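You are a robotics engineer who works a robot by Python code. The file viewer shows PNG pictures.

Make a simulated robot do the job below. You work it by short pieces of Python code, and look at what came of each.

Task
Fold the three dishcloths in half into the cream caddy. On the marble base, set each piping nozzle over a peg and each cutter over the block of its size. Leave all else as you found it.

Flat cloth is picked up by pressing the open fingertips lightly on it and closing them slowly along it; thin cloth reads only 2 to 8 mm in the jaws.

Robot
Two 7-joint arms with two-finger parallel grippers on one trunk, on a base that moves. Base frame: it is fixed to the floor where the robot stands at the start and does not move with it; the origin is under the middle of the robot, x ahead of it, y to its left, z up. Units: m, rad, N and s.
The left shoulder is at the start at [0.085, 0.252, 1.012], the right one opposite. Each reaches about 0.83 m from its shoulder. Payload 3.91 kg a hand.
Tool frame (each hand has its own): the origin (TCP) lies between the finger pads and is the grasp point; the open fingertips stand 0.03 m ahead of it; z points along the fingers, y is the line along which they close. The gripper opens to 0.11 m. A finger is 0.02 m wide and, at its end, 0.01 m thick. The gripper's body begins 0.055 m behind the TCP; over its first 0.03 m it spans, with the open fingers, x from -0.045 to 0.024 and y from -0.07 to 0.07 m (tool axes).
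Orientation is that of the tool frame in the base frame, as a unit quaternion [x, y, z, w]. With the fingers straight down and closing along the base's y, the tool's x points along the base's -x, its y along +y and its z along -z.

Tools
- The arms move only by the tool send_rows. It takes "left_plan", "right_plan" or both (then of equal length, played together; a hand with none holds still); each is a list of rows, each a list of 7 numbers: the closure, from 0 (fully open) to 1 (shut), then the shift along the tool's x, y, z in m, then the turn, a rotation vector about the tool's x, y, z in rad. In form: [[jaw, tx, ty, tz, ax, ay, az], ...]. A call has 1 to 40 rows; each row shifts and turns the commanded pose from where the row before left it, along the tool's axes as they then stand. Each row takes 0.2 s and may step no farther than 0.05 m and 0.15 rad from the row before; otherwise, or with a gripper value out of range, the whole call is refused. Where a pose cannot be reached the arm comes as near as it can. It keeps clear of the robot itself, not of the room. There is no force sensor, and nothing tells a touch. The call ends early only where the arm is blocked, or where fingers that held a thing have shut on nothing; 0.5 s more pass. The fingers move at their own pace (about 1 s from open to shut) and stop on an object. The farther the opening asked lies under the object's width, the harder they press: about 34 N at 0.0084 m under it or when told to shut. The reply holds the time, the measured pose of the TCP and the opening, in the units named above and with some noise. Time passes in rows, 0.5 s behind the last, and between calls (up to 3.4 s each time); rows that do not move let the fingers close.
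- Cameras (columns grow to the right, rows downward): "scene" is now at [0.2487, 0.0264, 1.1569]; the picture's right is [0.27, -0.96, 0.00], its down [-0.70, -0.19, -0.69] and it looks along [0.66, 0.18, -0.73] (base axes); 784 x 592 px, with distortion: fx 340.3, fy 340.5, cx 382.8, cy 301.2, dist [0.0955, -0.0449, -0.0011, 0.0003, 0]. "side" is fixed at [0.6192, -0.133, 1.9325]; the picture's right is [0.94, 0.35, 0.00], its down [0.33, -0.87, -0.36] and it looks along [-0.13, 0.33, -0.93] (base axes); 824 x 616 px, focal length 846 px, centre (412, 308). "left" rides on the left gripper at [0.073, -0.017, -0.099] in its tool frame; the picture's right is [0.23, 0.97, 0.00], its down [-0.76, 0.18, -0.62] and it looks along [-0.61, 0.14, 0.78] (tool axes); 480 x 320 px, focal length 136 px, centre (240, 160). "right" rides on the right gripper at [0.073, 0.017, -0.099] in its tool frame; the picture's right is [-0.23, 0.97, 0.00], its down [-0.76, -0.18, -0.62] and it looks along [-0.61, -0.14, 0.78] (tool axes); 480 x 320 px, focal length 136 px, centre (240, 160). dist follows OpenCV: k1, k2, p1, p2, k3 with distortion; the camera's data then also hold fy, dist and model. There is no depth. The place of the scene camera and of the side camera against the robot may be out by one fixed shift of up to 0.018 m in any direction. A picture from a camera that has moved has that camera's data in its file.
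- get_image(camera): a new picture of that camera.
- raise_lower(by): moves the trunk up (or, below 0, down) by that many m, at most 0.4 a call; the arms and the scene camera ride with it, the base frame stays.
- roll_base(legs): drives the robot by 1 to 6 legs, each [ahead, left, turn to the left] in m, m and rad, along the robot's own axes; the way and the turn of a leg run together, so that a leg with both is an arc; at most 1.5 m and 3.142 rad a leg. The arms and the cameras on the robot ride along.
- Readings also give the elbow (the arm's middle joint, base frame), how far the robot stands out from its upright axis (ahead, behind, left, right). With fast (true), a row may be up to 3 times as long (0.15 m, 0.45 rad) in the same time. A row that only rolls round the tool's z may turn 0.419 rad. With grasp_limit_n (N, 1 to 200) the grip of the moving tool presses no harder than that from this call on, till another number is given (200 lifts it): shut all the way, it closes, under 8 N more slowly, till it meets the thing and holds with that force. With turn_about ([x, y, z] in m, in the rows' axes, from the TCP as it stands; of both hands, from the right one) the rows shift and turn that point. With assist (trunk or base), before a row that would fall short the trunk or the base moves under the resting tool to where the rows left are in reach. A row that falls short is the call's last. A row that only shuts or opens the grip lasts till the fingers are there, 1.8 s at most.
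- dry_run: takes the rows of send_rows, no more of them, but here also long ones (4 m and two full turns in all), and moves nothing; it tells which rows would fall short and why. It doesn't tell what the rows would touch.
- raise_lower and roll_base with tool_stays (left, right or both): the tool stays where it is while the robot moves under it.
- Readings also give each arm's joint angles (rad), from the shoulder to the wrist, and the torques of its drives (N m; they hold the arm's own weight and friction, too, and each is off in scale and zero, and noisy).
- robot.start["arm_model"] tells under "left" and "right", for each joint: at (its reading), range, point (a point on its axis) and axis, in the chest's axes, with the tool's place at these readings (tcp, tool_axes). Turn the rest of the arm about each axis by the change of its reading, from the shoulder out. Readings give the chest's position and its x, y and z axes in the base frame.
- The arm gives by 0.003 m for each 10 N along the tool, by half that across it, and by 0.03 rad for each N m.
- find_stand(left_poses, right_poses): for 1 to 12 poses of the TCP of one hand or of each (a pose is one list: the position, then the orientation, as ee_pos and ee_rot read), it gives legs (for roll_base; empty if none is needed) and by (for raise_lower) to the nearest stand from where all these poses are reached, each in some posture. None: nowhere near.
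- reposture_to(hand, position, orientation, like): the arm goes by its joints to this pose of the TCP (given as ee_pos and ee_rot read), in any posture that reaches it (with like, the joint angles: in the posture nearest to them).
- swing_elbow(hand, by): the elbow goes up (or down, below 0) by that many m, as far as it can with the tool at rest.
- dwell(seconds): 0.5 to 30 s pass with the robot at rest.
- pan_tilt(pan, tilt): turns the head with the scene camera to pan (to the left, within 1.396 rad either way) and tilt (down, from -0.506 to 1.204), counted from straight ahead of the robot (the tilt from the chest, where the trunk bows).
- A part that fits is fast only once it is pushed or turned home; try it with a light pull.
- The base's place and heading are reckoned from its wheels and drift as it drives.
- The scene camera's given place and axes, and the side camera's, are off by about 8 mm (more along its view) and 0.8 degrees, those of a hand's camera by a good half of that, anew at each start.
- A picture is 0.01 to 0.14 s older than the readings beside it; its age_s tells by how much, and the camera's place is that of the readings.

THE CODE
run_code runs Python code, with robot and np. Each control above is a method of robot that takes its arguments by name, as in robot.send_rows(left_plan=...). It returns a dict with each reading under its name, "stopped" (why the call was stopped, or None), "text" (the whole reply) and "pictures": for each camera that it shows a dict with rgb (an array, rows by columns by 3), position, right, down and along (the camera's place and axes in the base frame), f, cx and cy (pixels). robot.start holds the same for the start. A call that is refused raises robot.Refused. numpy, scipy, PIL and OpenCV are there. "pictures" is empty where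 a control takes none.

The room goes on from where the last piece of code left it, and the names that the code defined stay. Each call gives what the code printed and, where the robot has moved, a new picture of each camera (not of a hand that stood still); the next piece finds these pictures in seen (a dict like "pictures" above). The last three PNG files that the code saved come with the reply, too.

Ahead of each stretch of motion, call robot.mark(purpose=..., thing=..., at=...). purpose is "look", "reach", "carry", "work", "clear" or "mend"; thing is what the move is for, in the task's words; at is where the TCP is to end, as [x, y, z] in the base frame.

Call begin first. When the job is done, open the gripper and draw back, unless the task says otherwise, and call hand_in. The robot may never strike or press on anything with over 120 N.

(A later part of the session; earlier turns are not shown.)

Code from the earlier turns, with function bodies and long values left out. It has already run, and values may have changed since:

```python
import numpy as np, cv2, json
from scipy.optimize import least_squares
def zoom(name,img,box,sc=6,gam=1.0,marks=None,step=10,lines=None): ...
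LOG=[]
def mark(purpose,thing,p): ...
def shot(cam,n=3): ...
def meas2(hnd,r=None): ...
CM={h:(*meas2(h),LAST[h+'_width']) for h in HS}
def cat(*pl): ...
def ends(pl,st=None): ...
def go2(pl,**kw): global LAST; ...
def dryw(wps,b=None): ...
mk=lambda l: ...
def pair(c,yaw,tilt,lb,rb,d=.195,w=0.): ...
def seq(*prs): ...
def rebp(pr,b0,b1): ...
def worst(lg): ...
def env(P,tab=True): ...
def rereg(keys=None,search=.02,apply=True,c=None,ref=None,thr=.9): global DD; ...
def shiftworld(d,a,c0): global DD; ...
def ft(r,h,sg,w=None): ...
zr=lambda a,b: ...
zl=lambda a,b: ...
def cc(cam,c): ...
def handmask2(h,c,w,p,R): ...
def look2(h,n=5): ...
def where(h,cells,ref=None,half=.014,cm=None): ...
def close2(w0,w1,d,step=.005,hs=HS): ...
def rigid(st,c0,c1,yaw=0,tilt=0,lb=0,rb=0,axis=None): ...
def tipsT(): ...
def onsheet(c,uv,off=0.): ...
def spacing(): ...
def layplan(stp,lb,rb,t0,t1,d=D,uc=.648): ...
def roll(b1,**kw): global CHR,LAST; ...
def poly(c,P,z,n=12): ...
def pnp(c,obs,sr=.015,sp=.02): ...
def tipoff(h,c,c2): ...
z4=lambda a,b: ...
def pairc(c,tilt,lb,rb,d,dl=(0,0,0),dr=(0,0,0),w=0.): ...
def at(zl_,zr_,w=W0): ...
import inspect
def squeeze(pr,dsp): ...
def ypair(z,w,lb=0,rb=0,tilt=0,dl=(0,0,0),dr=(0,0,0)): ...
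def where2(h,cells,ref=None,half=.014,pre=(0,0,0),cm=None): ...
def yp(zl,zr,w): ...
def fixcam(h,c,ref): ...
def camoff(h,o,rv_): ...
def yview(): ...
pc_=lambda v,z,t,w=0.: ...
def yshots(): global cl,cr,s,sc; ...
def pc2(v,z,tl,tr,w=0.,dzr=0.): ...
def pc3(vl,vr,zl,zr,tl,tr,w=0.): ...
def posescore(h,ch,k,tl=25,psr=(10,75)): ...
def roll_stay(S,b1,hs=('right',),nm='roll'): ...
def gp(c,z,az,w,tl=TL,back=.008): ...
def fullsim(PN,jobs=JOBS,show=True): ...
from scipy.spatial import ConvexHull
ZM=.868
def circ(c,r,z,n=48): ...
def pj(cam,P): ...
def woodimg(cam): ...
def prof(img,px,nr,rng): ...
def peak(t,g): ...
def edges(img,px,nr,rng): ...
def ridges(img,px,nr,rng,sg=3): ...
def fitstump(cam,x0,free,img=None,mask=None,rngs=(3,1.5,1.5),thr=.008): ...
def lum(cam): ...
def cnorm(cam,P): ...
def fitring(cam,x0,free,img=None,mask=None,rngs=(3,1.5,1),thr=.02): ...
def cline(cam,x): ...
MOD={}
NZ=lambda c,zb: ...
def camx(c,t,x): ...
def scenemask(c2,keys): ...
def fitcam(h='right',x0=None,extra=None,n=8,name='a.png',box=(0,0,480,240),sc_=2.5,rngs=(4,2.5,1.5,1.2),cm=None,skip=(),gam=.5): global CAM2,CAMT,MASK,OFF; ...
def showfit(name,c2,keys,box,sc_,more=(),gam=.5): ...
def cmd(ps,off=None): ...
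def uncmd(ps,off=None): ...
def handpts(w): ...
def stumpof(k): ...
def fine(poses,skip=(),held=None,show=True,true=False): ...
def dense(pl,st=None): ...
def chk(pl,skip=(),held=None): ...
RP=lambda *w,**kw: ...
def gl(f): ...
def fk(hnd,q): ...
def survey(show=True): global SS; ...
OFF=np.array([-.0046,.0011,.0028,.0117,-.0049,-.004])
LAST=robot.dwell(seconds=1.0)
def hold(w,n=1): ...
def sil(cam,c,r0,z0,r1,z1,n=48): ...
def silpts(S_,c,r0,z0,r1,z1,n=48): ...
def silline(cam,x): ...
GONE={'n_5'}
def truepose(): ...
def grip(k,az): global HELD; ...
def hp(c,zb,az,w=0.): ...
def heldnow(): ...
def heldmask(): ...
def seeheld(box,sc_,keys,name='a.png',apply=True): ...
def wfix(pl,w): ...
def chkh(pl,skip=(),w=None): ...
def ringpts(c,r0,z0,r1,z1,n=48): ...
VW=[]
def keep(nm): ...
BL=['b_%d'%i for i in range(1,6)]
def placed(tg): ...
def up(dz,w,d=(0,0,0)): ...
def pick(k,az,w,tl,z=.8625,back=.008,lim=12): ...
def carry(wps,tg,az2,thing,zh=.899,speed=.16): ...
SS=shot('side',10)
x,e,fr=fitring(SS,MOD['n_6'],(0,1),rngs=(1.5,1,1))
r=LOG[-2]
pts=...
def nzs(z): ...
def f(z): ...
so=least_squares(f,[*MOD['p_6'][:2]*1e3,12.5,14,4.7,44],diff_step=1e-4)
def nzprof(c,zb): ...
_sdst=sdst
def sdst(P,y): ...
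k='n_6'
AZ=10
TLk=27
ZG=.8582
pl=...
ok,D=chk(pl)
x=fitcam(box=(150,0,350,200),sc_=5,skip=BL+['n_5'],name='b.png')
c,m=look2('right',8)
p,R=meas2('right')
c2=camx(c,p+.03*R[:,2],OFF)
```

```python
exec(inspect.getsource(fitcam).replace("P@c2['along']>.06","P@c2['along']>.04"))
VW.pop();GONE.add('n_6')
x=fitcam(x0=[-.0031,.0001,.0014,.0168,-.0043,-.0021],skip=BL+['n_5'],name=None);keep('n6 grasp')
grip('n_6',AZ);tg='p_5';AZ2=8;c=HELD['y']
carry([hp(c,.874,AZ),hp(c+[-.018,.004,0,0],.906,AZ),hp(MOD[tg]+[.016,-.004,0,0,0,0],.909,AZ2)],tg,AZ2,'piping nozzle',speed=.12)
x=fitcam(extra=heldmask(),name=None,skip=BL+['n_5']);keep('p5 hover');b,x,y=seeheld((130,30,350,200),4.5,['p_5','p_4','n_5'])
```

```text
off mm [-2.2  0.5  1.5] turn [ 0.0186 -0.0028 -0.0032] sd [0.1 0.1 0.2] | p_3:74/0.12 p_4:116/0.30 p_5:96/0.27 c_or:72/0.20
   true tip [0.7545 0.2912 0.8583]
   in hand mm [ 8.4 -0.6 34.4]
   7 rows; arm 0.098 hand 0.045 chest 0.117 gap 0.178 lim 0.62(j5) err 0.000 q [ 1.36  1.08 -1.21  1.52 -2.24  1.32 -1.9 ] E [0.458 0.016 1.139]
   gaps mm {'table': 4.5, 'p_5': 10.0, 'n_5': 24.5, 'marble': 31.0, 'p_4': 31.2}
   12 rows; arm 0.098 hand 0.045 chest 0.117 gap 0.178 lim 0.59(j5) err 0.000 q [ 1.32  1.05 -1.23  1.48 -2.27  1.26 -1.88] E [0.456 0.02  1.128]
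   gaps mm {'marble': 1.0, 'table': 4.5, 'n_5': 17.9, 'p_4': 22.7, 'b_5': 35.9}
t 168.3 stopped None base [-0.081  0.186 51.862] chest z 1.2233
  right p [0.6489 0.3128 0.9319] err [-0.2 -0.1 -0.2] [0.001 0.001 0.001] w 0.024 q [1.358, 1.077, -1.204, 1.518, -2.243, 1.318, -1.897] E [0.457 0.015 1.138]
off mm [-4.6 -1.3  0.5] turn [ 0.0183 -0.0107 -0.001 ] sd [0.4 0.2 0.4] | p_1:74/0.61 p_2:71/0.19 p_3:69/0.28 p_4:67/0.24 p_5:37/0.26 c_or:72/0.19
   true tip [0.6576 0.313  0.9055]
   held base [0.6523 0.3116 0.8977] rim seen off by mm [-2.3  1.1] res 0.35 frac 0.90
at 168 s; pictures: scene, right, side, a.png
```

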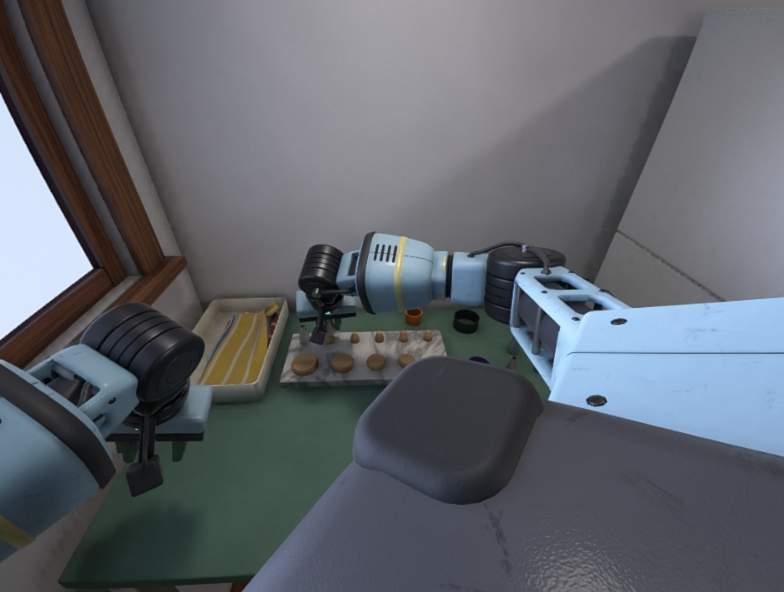

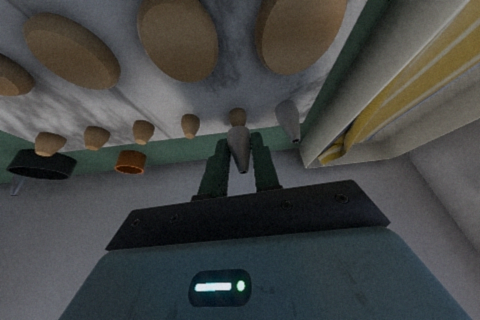

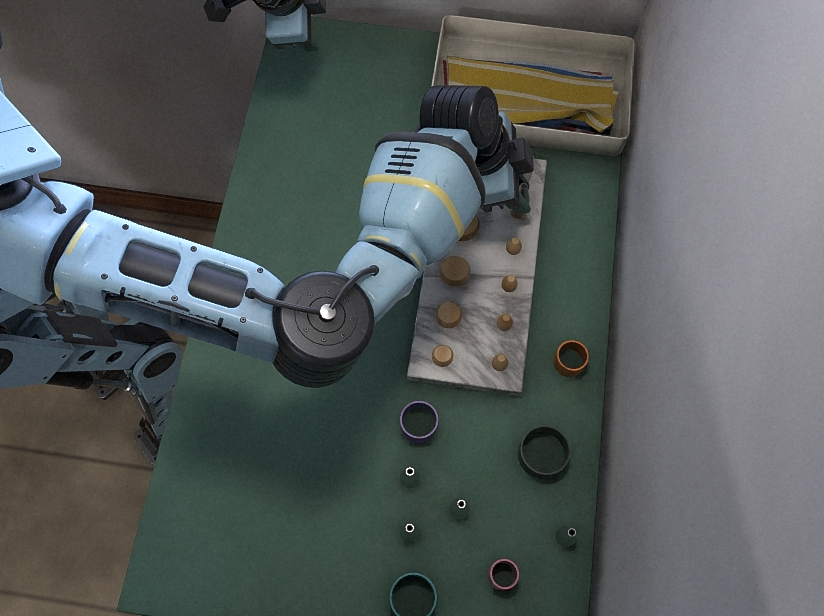

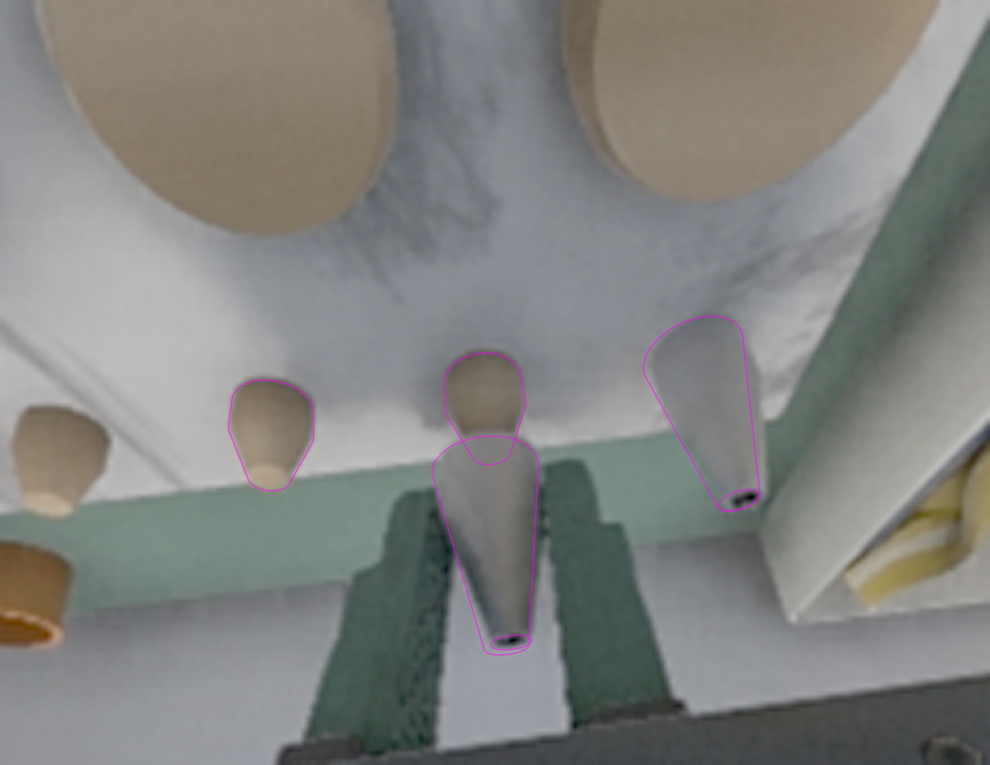

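```python
def put(tg,az2,zs=.894,dz=.0012):
    pd=RP(cmd(hp(MOD[tg],zs,az2)),cmd(hp(MOD[tg],ZM+dz,az2)),speed=.05)
    ok,D=chkh(pd,skip=(tg,));assert ok
    go2(pd);e=(meas2('right')[0]-CM['right'][0]);assert abs(e[2])<.002,e
def leave(wo,wps,thing,nxt,goal,speed=.2,rate=.7,mg=.003):
    po=hold(wo);pl=RP(*wps,start=ends(po),speed=speed,rate=rate)
    pd=RP(goal,start=ends(pl),speed=.08)
    sv=CM['right'];CM['right']=po['right'][0]
    try: ok,D=chk(pl);ok2,D2=chk(cat(pl,pd))
    finally: CM['right']=sv
    assert ok and ok2 and min(v for k_,v in D2.items() if k_ not in('table','marble'))>mg
    mark('clear',thing,pl['right'][1][0]);go2(po)
    mark('reach',nxt,goal[0]);go2(pl)
HELD['c'][1]=.0003
put('p_5',AZ2)
x=fitcam(extra=heldmask(),name=None,skip=BL+['p_5','n_5']);keep('p5 down');b,x,y=seeheld((150,60,330,200),5.5,['p_4','n_5'],name='b.png')
placed('p_5');k='n_3';AZ=-12;TLk=25
wps=[up(.03,.038),up(.058,.04,(-.002,-.012)),cmd(gp([.645,.12],.95,-2,.042,TLk,.011)),cmd(gp(MOD[k]+[0,.03,0,0],.928,AZ,.042,TLk,.011)),cmd(gp(MOD[k],.908,AZ,.042,TLk,.011))]
leave(.036,wps,'piping nozzle','piping nozzle',cmd(gp(MOD[k],ZG,AZ,.042,TLk,.011)))
x=fitcam(box=(40,0,440,220),sc_=2.8,skip=BL);keep('n3 hover')
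```

```text
4 rows; arm 0.124 hand 0.137 chest 0.123 gap 0.181 lim 0.60(j5) err 0.000 q [ 1.32  1.05 -1.22  1.46 -2.26  1.26 -1.89] E [0.456 0.022 1.128]
   gaps mm {'marble': 1.2, 'table': 18.7, 'n_5': 19.0, 'p_4': 21.9, 'b_5': 36.4}
t 169.4 stopped None base [-0.081  0.186 51.862] chest z 1.2232
  right p [0.6513 0.3141 0.9036] err [-0.5  0.2  0.2] [0.002 0.004 0.005] w 0.024 q [1.321, 1.049, -1.218, 1.461, -2.257, 1.26, -1.899] E [0.456 0.022 1.128]
off mm [-4.3 -0.7  0.6] turn [ 0.0197 -0.0101 -0.    ] sd [0.6 0.3 0.5] | p_1:79/0.65 p_2:76/0.31 p_3:54/0.35 p_4:72/0.23 c_or:72/0.25
   true tip [0.6601 0.3149 0.8772]
   held base [0.6546 0.3143 0.8695] rim seen off by mm [-1.5  0.2] res 0.35 frac 1.00
   13 rows; arm 0.063 hand 0.137 chest 0.124 gap 0.181 lim 0.56(j2) err 0.000 q [ 1.17  2.   -1.54  1.79 -1.92  0.71 -1.93] E [ 0.331 -0.202  1.29 ]
   gaps mm {'n_6': 5.9, 'marble': 11.5, 'n_5': 14.1, 'n_3': 17.4, 'p_4': 17.9}
   18 rows; arm 0.063 hand 0.137 chest 0.124 gap 0.181 lim 0.56(j2) err 0.000 q [ 1.16  1.91 -1.65  1.73 -2.03  0.62 -1.81] E [ 0.352 -0.191  1.268]
   gaps mm {'table': 3.3, 'n_6': 5.9, 'n_3': 8.8, 'marble': 11.5, 'n_5': 14.1}
t 170.0 stopped None base [-0.081  0.186 51.862] chest z 1.2233
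  right p [0.6513 0.3142 0.9036] err [-0.5  0.3  0.2] [0.002 0.004 0.005] w 0.036 q [1.321, 1.049, -1.216, 1.463, -2.257, 1.26, -1.899] E [0.456 0.022 1.128]
t 173.1 stopped None base [-0.081  0.186 51.862] chest z 1.2236
  right p [ 0.6233 -0.0983  0.9343] err [-0.4 -0.1 -0.3] [ 0.005 -0.002  0.005] w 0.043 q [1.185, 2.002, -1.557, 1.794, -1.927, 0.709, -1.934] E [ 0.33  -0.204  1.288]
off mm [ 0.6 -0.6 -1.4] turn [ 0.0201 -0.0023  0.001 ] sd [0.1 0.1 0.1] | p_1:84/0.36 c_or:72/0.25 c_pu:23/1.19 c_te:72/0.19 c_bk:61/0.31 n_1:16/0.85 n_2:16/0.49 n_3:16/0.60
   true tip [ 0.6362 -0.1019  0.9056]
at 173 s; pictures: scene, right, side, b.png, a.png
```

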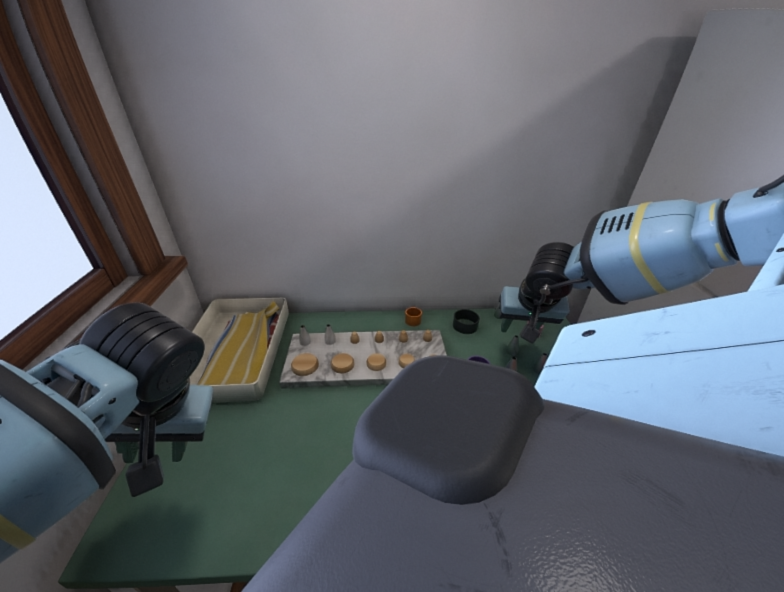

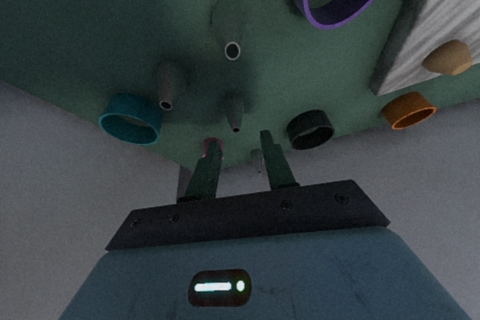

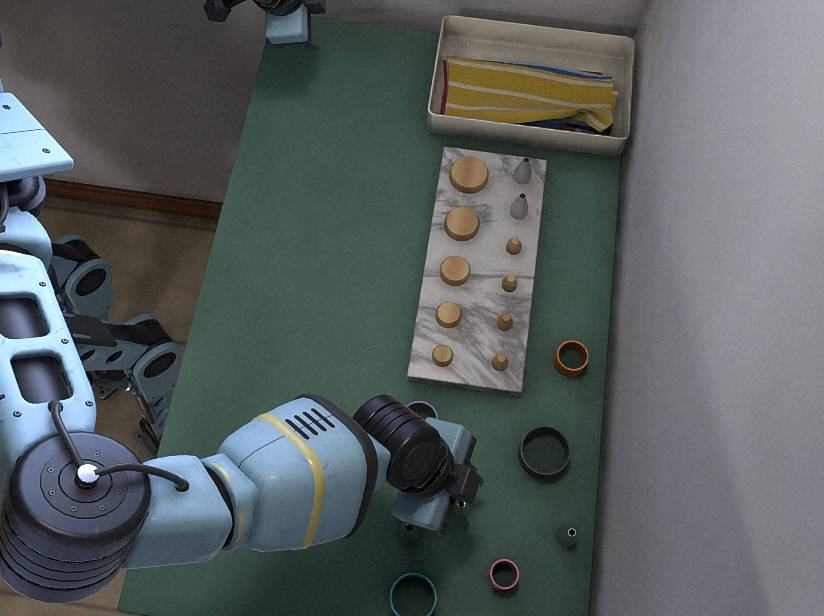

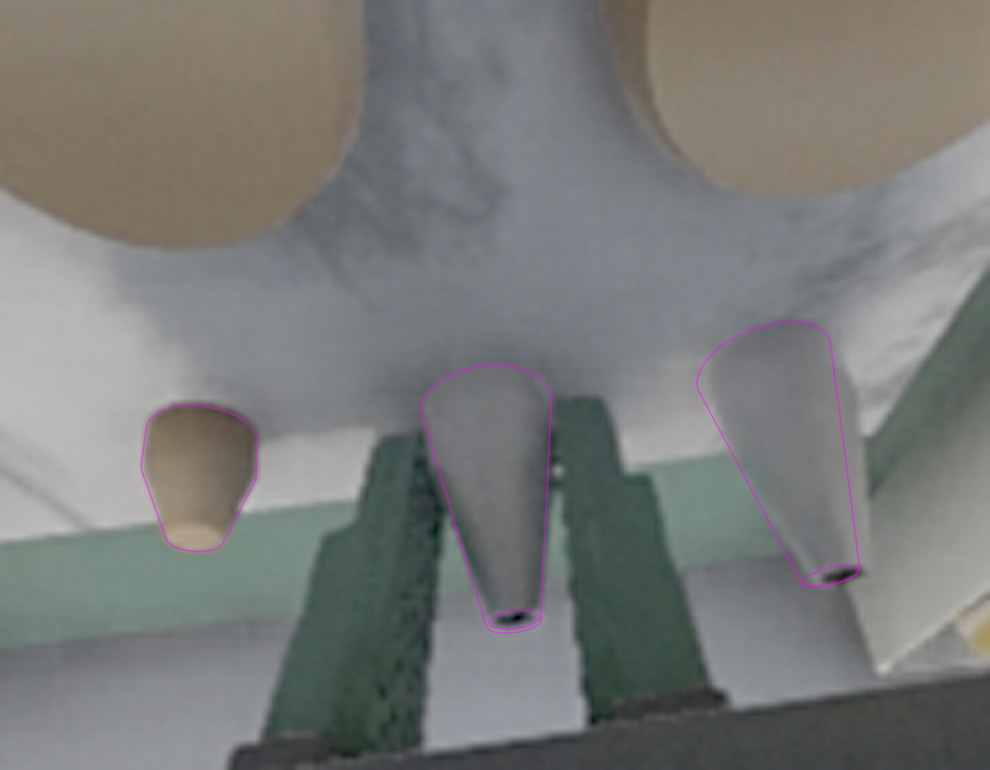

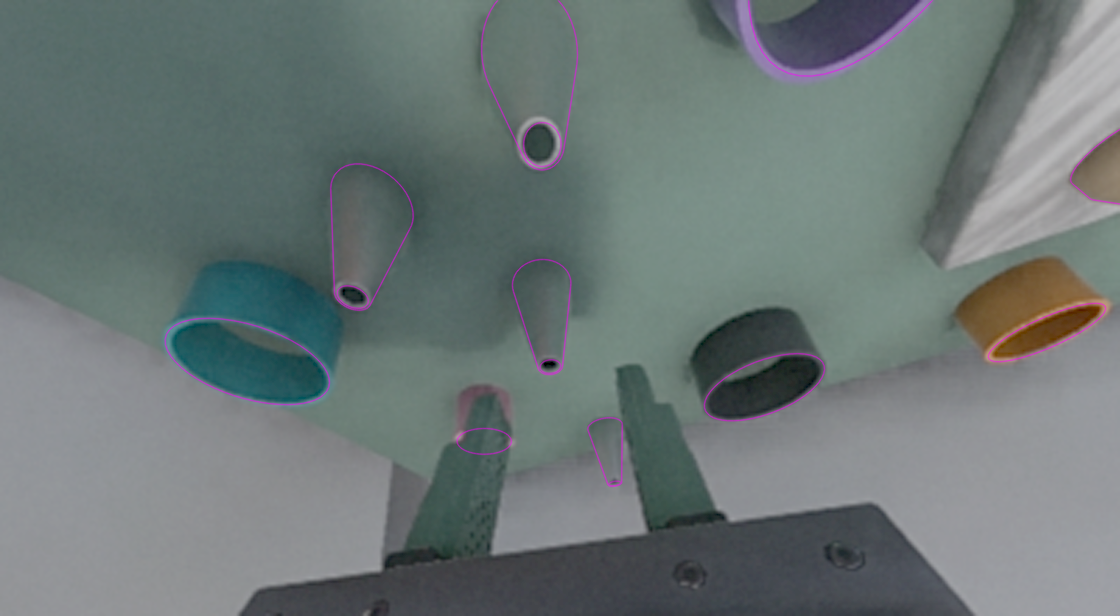

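```python
SD8=shot('side',16);zoom('b.png',SD8['rgb'],(425,20,645,240),5,.65)
pick('n_3',AZ,.042,TLk,z=ZG,back=.011,lim=20);assert .022<LAST['right_width']<.027
GONE.add('n_3');x=fitcam(name=None,skip=BL);keep('n3 grasp')
grip('n_3',AZ);HELD['c'][1]=.0003;tg='p_4';AZ2=2;c=HELD['y']
OP=np.array([-.0035,-.0008,.0005,.019,-.008,0]);OG=OFF.copy()
def blend(ps,a): return uncmd(cmd(ps,OG*(1-a)+OP*a))
def carry2(wps,tg,az2,thing,zh=.899,speed=.2,rate=.7):
    global OFF
    n=len(wps);W_=[cmd(w,OG*(1-a)+OP*a) for w,a in wps]+[cmd(hp(MOD[tg],zh,az2),OP)]
    pl=RP(*W_,speed=speed,rate=rate);pd=RP(cmd(hp(MOD[tg],ZM+.001,az2),OP),start=ends(pl),speed=.05)
    ok,D=chkh(pl);sv=OFF;OFF=OP.copy();ok2,D2=chkh(pd if False else cat(pl,pd),skip=(tg,));OFF=sv
    assert ok and min(v for k_,v in D.items() if k_!='table')>.003
    mark('carry',thing,pd['right'][-1][0]);go2(pl);OFF=OP.copy()
carry2([(hp(c,.872,AZ),0),(hp(c+[.002,.025,0,0],.908,AZ+1),.1),(hp([.645,.09],.92,-4),.5),(hp(MOD[tg]+[0,-.03,0,0,0,0],.912,AZ2),1)],tg,AZ2,'piping nozzle')
x=fitcam(extra=heldmask(),name=None,skip=BL+['n_5','n_6']);keep('p4 hover');b,x,y=seeheld((130,30,350,200),4.5,['p_4','p_3','n_6'])
```

```text
5 rows; arm 0.062 hand 0.162 chest 0.138 gap 0.386 lim 0.57(j2) err 0.000 q [ 1.18  1.92 -1.67  1.76 -2.07  0.62 -1.78] E [ 0.347 -0.195  1.27 ]
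   gaps mm {'table': 3.3, 'n_3': 8.7, 'n_2': 18.5, 'n_1': 32.6, 'c_pu': 47.4}
t 174.7 stopped None base [-0.081  0.186 51.862] chest z 1.2236
  right p [ 0.6186 -0.0988  0.886 ] err [-0.1 -0.5 -0.8] [0.001 0.    0.001] w 0.043 q [1.161, 1.918, -1.66, 1.752, -2.066, 0.611, -1.775] E [ 0.349 -0.193  1.271]
t 175.8 stopped None base [-0.081  0.186 51.862] chest z 1.2236
  right p [ 0.6187 -0.0988  0.8859] err [ 0.  -0.5 -0.9] [0.001 0.    0.001] w 0.025 q [1.159, 1.918, -1.66, 1.752, -2.066, 0.611, -1.775] E [ 0.349 -0.193  1.271]
   width 0.025
off mm [ 0.4 -0.5 -1.2] turn [ 0.0238  0.0063 -0.0034] sd [0.2 0.1 0.1] | c_or:72/0.13 c_pu:38/0.22 c_te:72/0.16 c_bk:70/0.18 n_1:16/0.77 n_2:16/0.55
   true tip [ 0.6314 -0.1025  0.8576]
   in hand mm [ 7.1  0.4 34.6]
   12 rows; arm 0.063 hand 0.138 chest 0.132 gap 0.205 lim 0.57(j2) err 0.000 q [ 1.32  1.2  -1.18  1.58 -2.18  1.34 -1.84] E [ 0.454 -0.022  1.15 ]
   gaps mm {'p_4': 6.6, 'table': 7.5, 'p_3': 17.2, 'p_2': 23.7, 'n_6': 24.6}
   16 rows; arm 0.063 hand 0.138 chest 0.131 gap 0.205 lim 0.57(j2) err 0.000 q [ 1.27  1.17 -1.2   1.55 -2.21  1.28 -1.82] E [ 0.452 -0.018  1.14 ]
   gaps mm {'marble': 1.0, 'table': 8.9, 'n_6': 18.4, 'p_3': 18.7, 'n_2': 22.3}
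t 178.7 stopped None base [-0.081  0.186 51.862] chest z 1.2234
  right p [0.6497 0.2582 0.9322] err [-0.8 -0.1 -0.8] [ 0.004 -0.003 -0.003] w 0.025 q [1.342, 1.203, -1.223, 1.588, -2.171, 1.321, -1.822] E [ 0.453 -0.023  1.154]
off mm [-4.5 -1.1  0.2] turn [ 0.0172 -0.0091  0.0011] sd [0.4 0.2 0.4] | p_1:61/0.45 p_2:67/0.24 p_3:66/0.30 p_4:36/0.20 c_or:72/0.21 c_bk:72/0.40
   true tip [0.6574 0.2571 0.9051]
   held base [0.6528 0.2571 0.8979] rim seen off by mm [0.4 0.4] res 0.39 frac 0.90
at 179 s; pictures: scene, right, side, b.png, a.png
```

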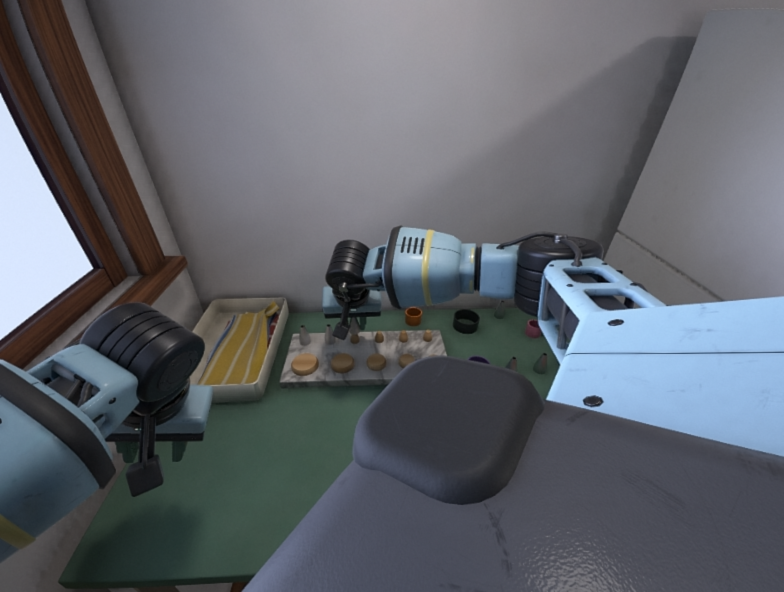

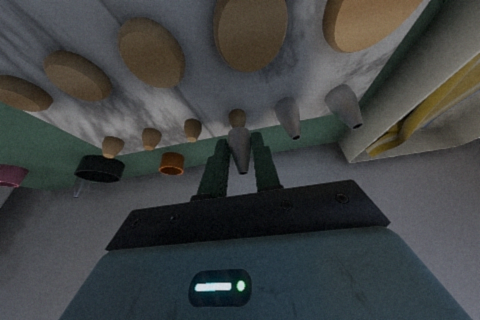

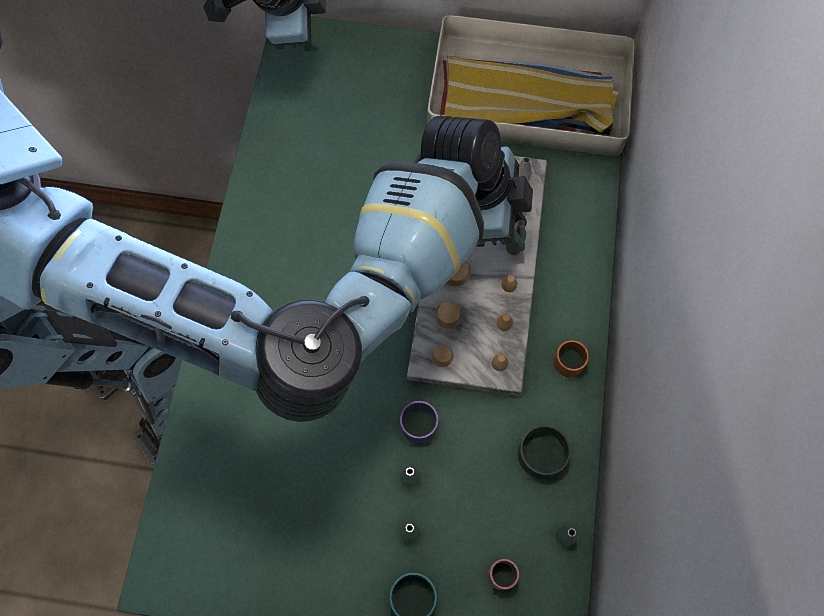

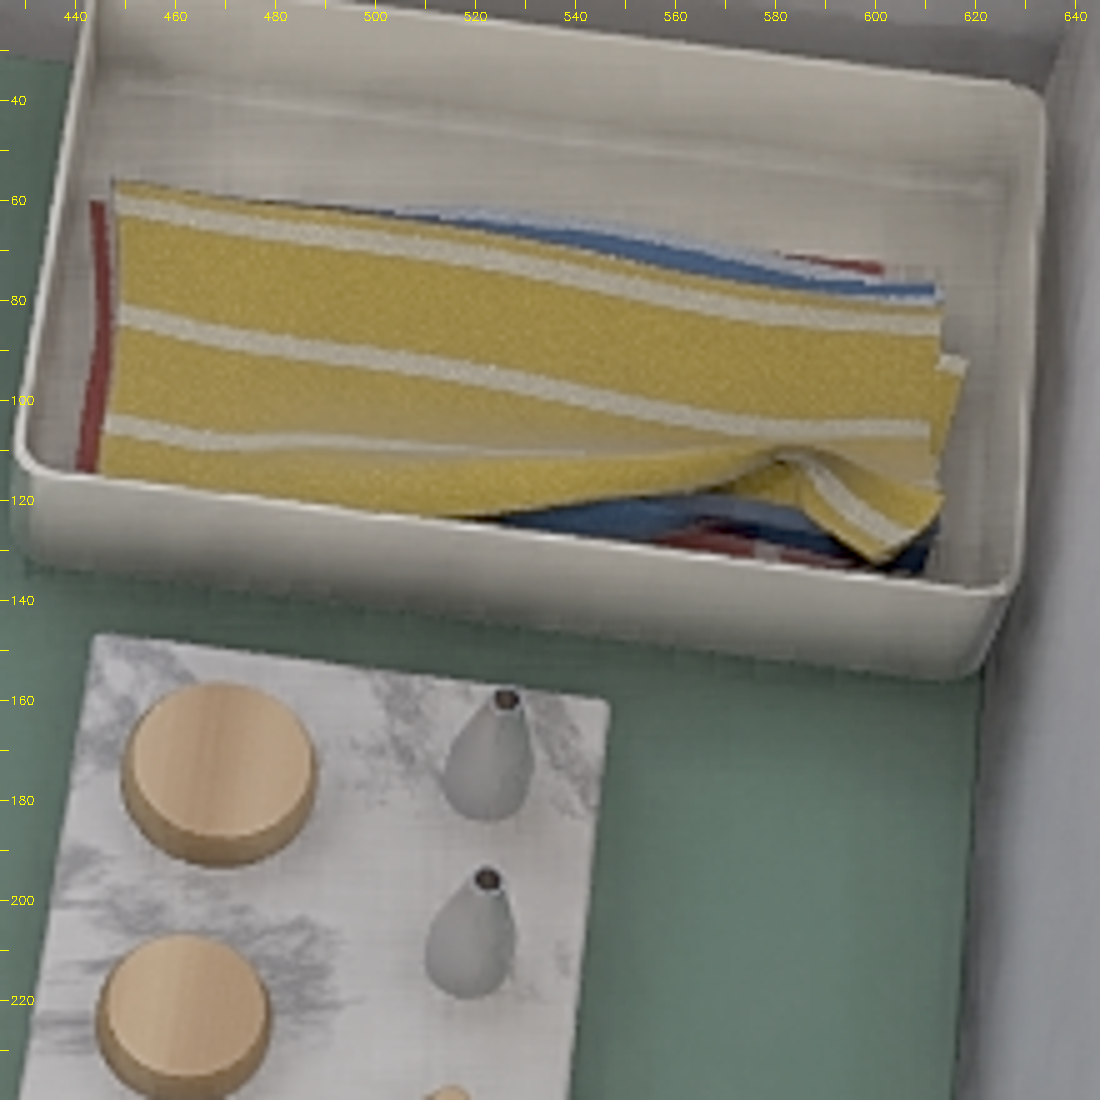

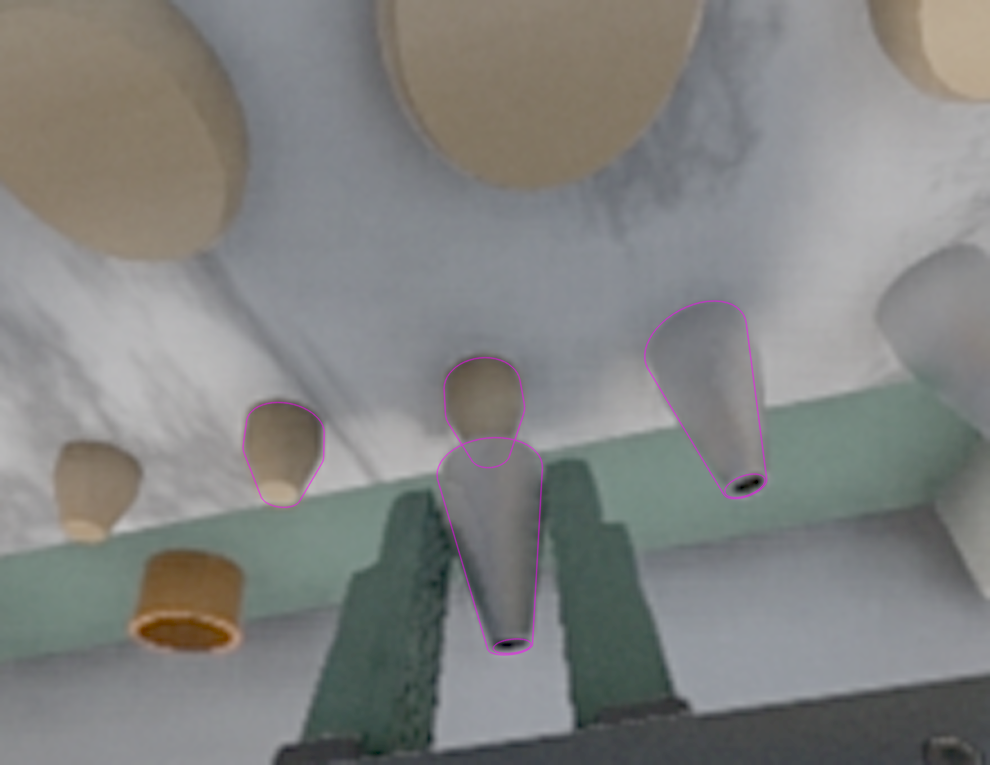

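```python
put('p_4',AZ2)
x=fitcam(extra=heldmask(),name=None,skip=BL+['p_4','n_5','n_6']);keep('p4 down');b,x,y=seeheld((150,60,330,200),5.5,['p_3','n_6'],name='b.png')
placed('p_4');k='n_4';AZ=-8;TLk=27;ON=np.array([0,0,-.0005,.02,-.002,0])
wps=[up(.03,.038),up(.058,.04,(.002,-.012)),cmd(gp([.70,.08],.95,-3,.042,TLk,.011),(OFF+ON)/2),cmd(gp(MOD[k]+[-.008,.03,0,0],.928,AZ,.042,TLk,.011),ON),cmd(gp(MOD[k],.908,AZ,.042,TLk,.011),ON)]
leave(.036,wps,'piping nozzle','piping nozzle',cmd(gp(MOD[k],ZG,AZ,.042,TLk,.011)))
x=fitcam(x0=ON,box=(40,0,440,220),sc_=2.8,skip=BL);keep('n4 hover')
```

```text
4 rows; arm 0.127 hand 0.136 chest 0.131 gap 0.206 lim 0.67(j5) err 0.000 q [ 1.3   1.18 -1.24  1.54 -2.19  1.26 -1.81] E [ 0.453 -0.017  1.144]
   gaps mm {'marble': 1.2, 'n_6': 18.4, 'table': 18.7, 'p_3': 22.7, 'b_4': 38.8}
t 179.8 stopped None base [-0.081  0.186 51.862] chest z 1.2234
  right p [0.6509 0.2589 0.9037] err [-0.6  0.3  0.2] [ 0.004 -0.004  0.003] w 0.025 q [1.299, 1.178, -1.239, 1.548, -2.199, 1.26, -1.81] E [ 0.453 -0.019  1.144]
off mm [-3.8 -0.5  0.3] turn [ 0.0175 -0.0071 -0.0033] sd [0.6 0.4 0.4] | p_1:72/0.49 p_2:72/0.23 p_3:72/0.22 c_or:72/0.25 c_bk:71/0.43
   true tip [0.6594 0.2585 0.8766]
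   held base [0.6547 0.2585 0.8695] rim seen off by mm [-0.3  0.3] res 0.49 frac 1.00
   13 rows; arm 0.091 hand 0.038 chest 0.132 gap 0.207 lim 0.51(j7) err 0.000 q [ 1.2   1.71 -1.44  1.19 -1.6   0.72 -2.49] E [ 0.392 -0.156  1.231]
   gaps mm {'n_3': 5.7, 'marble': 10.8, 'n_6': 13.7, 'n_4': 18.8, 'p_3': 19.2}
   18 rows; arm 0.086 hand 0.033 chest 0.132 gap 0.207 lim 0.48(j7) err 0.000 q [ 1.15  1.61 -1.53  1.07 -1.52  0.61 -2.52] E [ 0.407 -0.137  1.208]
   gaps mm {'table': 2.9, 'n_3': 5.7, 'n_4': 8.7, 'marble': 10.8, 'n_6': 13.7}
t 180.3 stopped None base [-0.081  0.186 51.862] chest z 1.2233
  right p [0.651  0.2584 0.9028] err [-0.5 -0.1 -0.7] [0.004 0.002 0.001] w 0.0358 q [1.299, 1.176, -1.239, 1.541, -2.189, 1.258, -1.817] E [ 0.453 -0.018  1.143]
t 183.4 stopped None base [-0.081  0.186 51.862] chest z 1.2231
  right p [ 0.7518 -0.1122  0.9351] err [-0.3  0.4 -0.1] [ 0.004 -0.001 -0.001] w 0.0429 q [1.204, 1.712, -1.45, 1.185, -1.592, 0.719, -2.489] E [ 0.391 -0.156  1.231]
off mm [ 1.   2.5 -0.4] turn [ 0.0105 -0.0015 -0.0028] sd [0.2 0.2 0.4] | c_pk:72/0.15 c_bk:53/0.35 n_4:16/0.82
   true tip [ 0.7663 -0.112   0.908 ]
at 183 s; pictures: scene, right, side, b.png, a.png
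```

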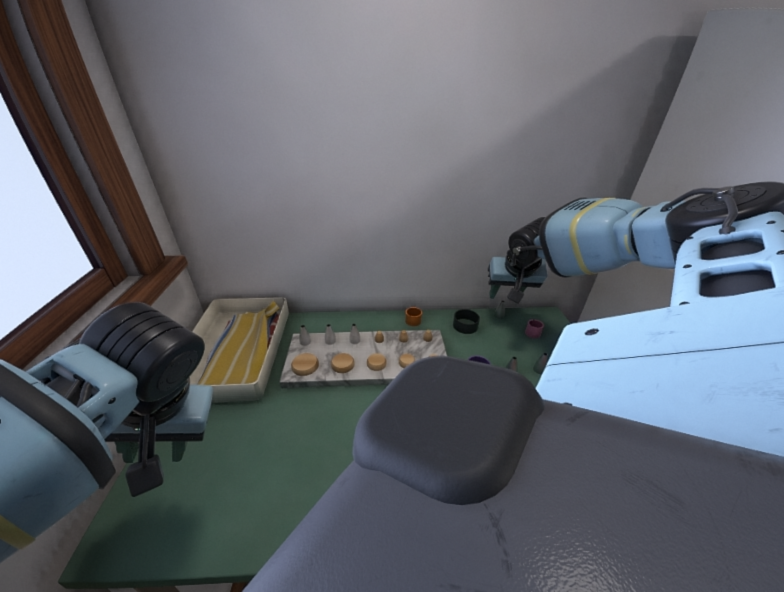

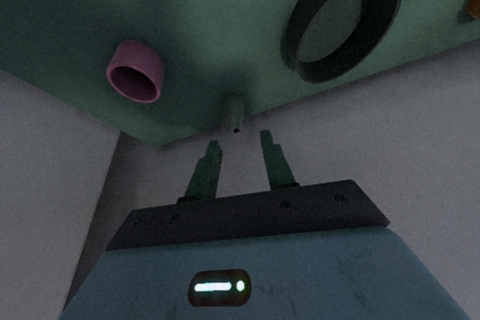

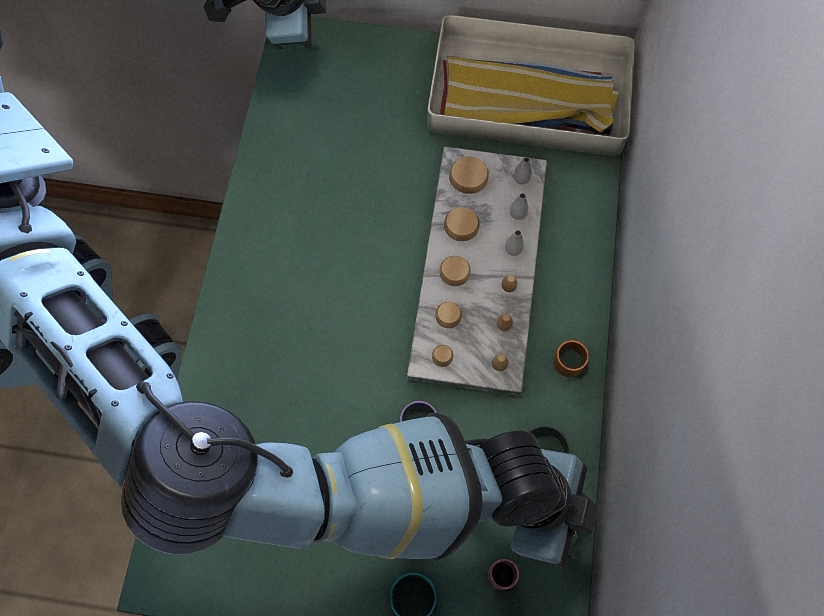

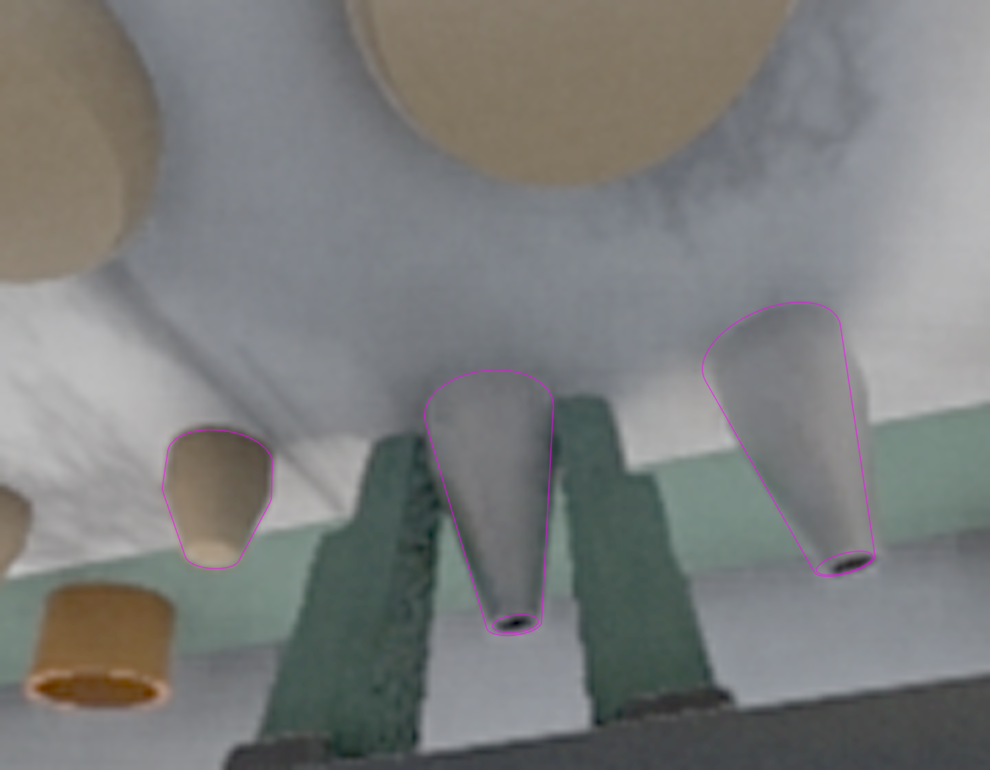

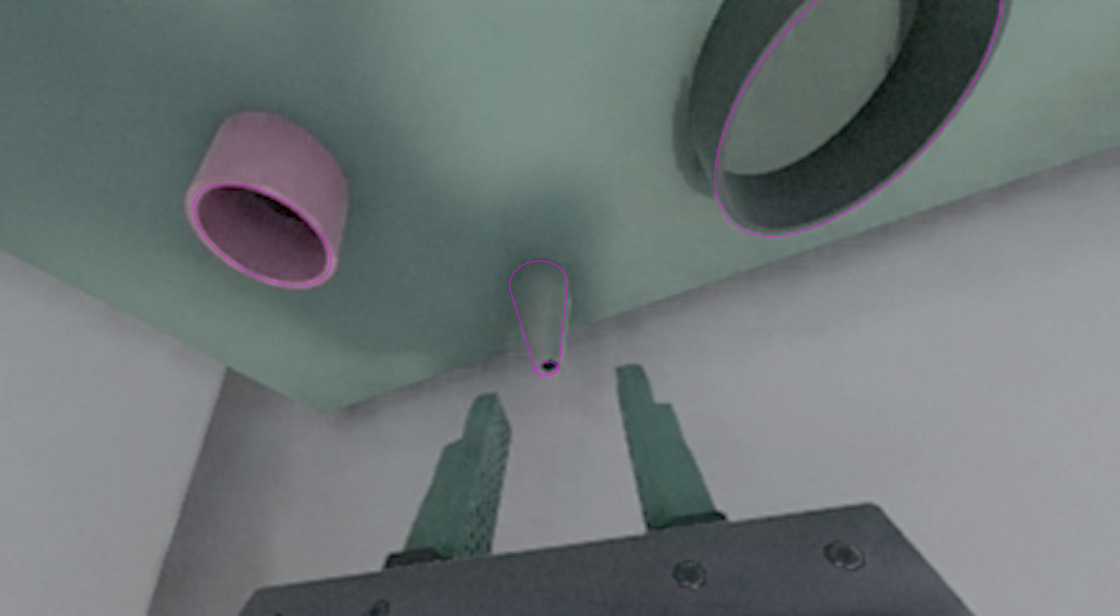

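```python
def nzjob(k,tg,az,az2,tl,mid,skipn):
    global OG,c,x,b,y
    pick(k,az,.042,tl,z=ZG,back=.011,lim=20);assert .022<LAST['right_width']<.027
    GONE.add(k);sv=OFF.copy();x=fitcam(name=None,skip=BL);keep(k+' grasp')
    assert np.abs(x-sv)[:3].max()<.003
    grip(k,az);HELD['c'][1]=.0003;c=HELD['y'][:2];OG=OFF.copy();T_=MOD[tg][:2];d=(T_-c)/np.linalg.norm(T_-c)
    carry2([(hp(c,.872,az),0),(hp(c+.025*d,.908,az+1),.1),(hp((c+T_)/2,.918,(az+az2)/2),.5),(hp(T_-.028*d,.912,az2),1)],tg,az2,'piping nozzle')
    x=fitcam(extra=heldmask(),name=None,skip=BL+skipn);keep(tg+' hover');b,x,y=seeheld((130,30,350,200),4.5,[tg]+skipn[-1:])
OP=np.array([-.004,-.0006,.0002,.018,-.008,0]);AZ2=0
nzjob('n_4','p_3',AZ,AZ2,TLk,None,['n_5','n_6','n_3'])
```

```text
5 rows; arm 0.091 hand 0.038 chest 0.144 gap 0.361 lim 0.49(j7) err 0.000 q [ 1.16  1.63 -1.55  1.1  -1.51  0.59 -2.51] E [ 0.403 -0.142  1.212]
   gaps mm {'table': 2.9, 'n_4': 8.4, 'wall': 25.8, 'c_bk': 30.6, 'c_pk': 34.0}
Traceback (most recent call last):
  File "code156", line 10, in <module>
    nzjob('n_4','p_3',AZ,AZ2,TLk,None,['n_5','n_6','n_3'])
    ~~~~~^^^^^^^^^^^^^^^^^^^^^^^^^^^^^^^^^^^^^^^^^^^^^^^^^
  File "code156", line 3, in nzjob
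    pick(k,az,.042,tl,z=ZG,back=.011,lim=20);assert .022<LAST['right_width']<.027
    ~~~~^^^^^^^^^^^^^^^^^^^^^^^^^^^^^^^^^^^^
  File "code148", line 3, in pick
    ok,D=chk(pd);assert ok and min(D.values())>.003,D
                        ^^^^^^^^^^^^^^^^^^^^^^^^^^^
AssertionError: {'b_1': np.float64(0.14579805518121872), 'b_2': np.float64(0.19545491889383812), 'b_3': np.float64(0.2536007824382467), 'b_4': np.float64(0.31975997032458503), 'b_5': np.float64(0.39331808021077697), 'p_1': np.float64(0.1397239703671739), 'p_2': np.float64(0.19088426724859442), 'p_3': np.float64(0.2441678600437855), 'c_pk': np.float64(0.03400614646923099), 'c_or': np.float64(0.1384625107708761), 'c_pu': np.float64(0.07777346432659422), 'c_te': np.float64(0.09982009796441611), 'c_bk': np.float64(0.030614260300812955), 'n_1': np.float64(0.06576626959406519), 'n_2': np.float64(0.06690515222339316), 'n_3': np.float64(0.2944895475464324), 'n_4': np.float64(0.008444763726353749), 'n_5': np.float64(0.40462588948096945), 'n_6': np.float64(0.34949310578668297), 'marble': np.float64(0.1105069967907506), 'table': np.float64(0.0029330997527347025), 'caddy': np.float64(0.46886009383531085), 'wall': np.float64(0.02582219612433867), 'fridge': np.float64(0.13604866354841627)}
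at 183 s; pictures: scene, side
```

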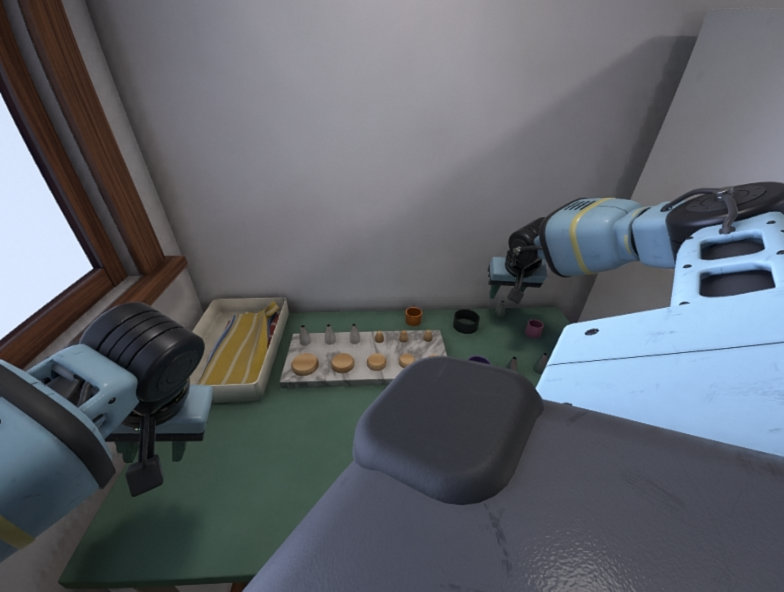

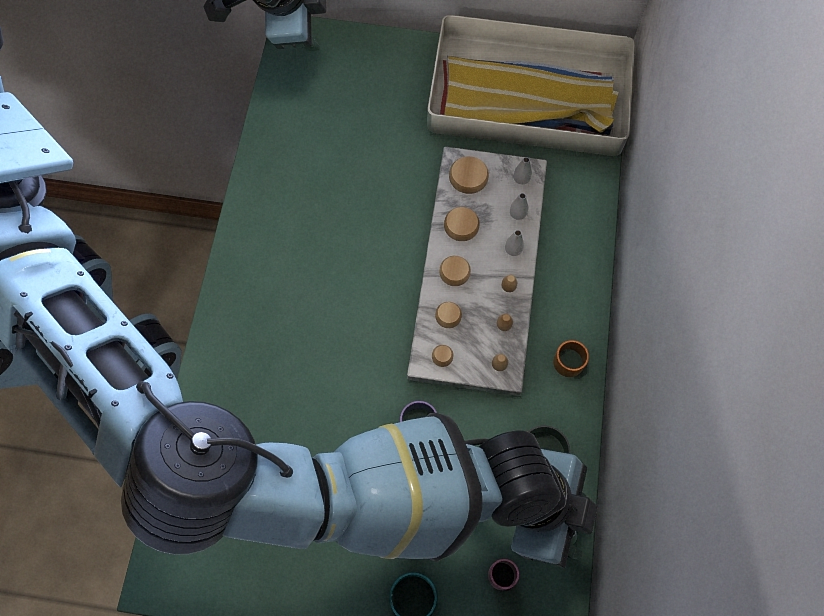

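```python
def pick(k,az,w,tl,z=.8625,back=.008,lim=12):
    pd=RP(cmd(gp(MOD[k],z,az,w,tl,back)),speed=.075)
    ok,D=chk(pd);assert ok and D['table']>.002 and min(v for k_,v in D.items() if k_!='table')>.003
    go2(pd);go2(hold(0.),grasp_limit_n=lim);print('   width',LAST['right_width'])
nzjob('n_4','p_3',AZ,AZ2,TLk,None,['n_5','n_6','n_3'])
```

```text
5 rows; arm 0.091 hand 0.038 chest 0.144 gap 0.361 lim 0.49(j7) err 0.000 q [ 1.16  1.63 -1.55  1.1  -1.51  0.59 -2.51] E [ 0.403 -0.142  1.212]
   gaps mm {'table': 2.9, 'n_4': 8.4, 'wall': 25.8, 'c_bk': 30.6, 'c_pk': 34.0}
t 184.8 stopped None base [-0.081  0.186 51.862] chest z 1.2231
  right p [ 0.7513 -0.1151  0.8849] err [ 0.2  0.3 -0.4] [ 0.003  0.    -0.004] w 0.0429 q [1.136, 1.632, -1.529, 1.1, -1.51, 0.583, -2.51] E [ 0.404 -0.141  1.212]
t 186.0 stopped None base [-0.081  0.186 51.862] chest z 1.223
  right p [ 0.7512 -0.1153  0.8847] err [ 0.1  0.1 -0.6] [ 0.003  0.    -0.004] w 0.024 q [1.136, 1.632, -1.529, 1.1, -1.51, 0.583, -2.508] E [ 0.404 -0.141  1.212]
   width 0.024
off mm [ 0.9  1.8 -0.6] turn [ 0.0149  0.0015 -0.0103] sd [0.1 0.1 0.3] | c_pk:72/0.22 c_bk:66/0.31
   true tip [ 0.7655 -0.1156  0.8573]
   in hand mm [ 7.6  0.5 33.8]
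   11 rows; arm 0.092 hand 0.039 chest 0.139 gap 0.240 lim 0.50(j7) err 0.000 q [ 1.28  1.35 -1.22  1.7  -2.19  1.25 -1.77] E [ 0.442 -0.069  1.171]
   gaps mm {'p_3': 6.1, 'table': 7.5, 'p_2': 20.5, 'n_3': 22.3, 'wall': 27.9}
   15 rows; arm 0.092 hand 0.039 chest 0.138 gap 0.240 lim 0.50(j7) err 0.000 q [ 1.24  1.33 -1.25  1.66 -2.22  1.19 -1.74] E [ 0.442 -0.063  1.161]
   gaps mm {'marble': 1.0, 'table': 8.2, 'n_3': 18.5, 'p_2': 19.3, 'p_1': 30.3}
t 188.6 stopped None base [-0.081  0.186 51.862] chest z 1.2228
  right p [0.6501 0.2023 0.9325] err [-0.4  0.  -0. ] [ 0.002  0.003 -0.001] w 0.024 q [1.33, 1.358, -1.283, 1.7, -2.175, 1.244, -1.765] E [ 0.442 -0.068  1.174]
off mm [-4.1 -1.6  0.3] turn [ 0.02   -0.0118 -0.0011] sd [0.5 0.3 0.5] | p_1:67/0.41 p_2:66/0.25 p_3:39/0.34 c_or:20/0.14 c_bk:72/0.31
   true tip [0.6592 0.2003 0.9059]
   held base [0.6543 0.2006 0.8991] rim seen off by mm [-0.1  0.8] res 0.22 frac 0.83
at 189 s; pictures: scene, right, side, a.png
```

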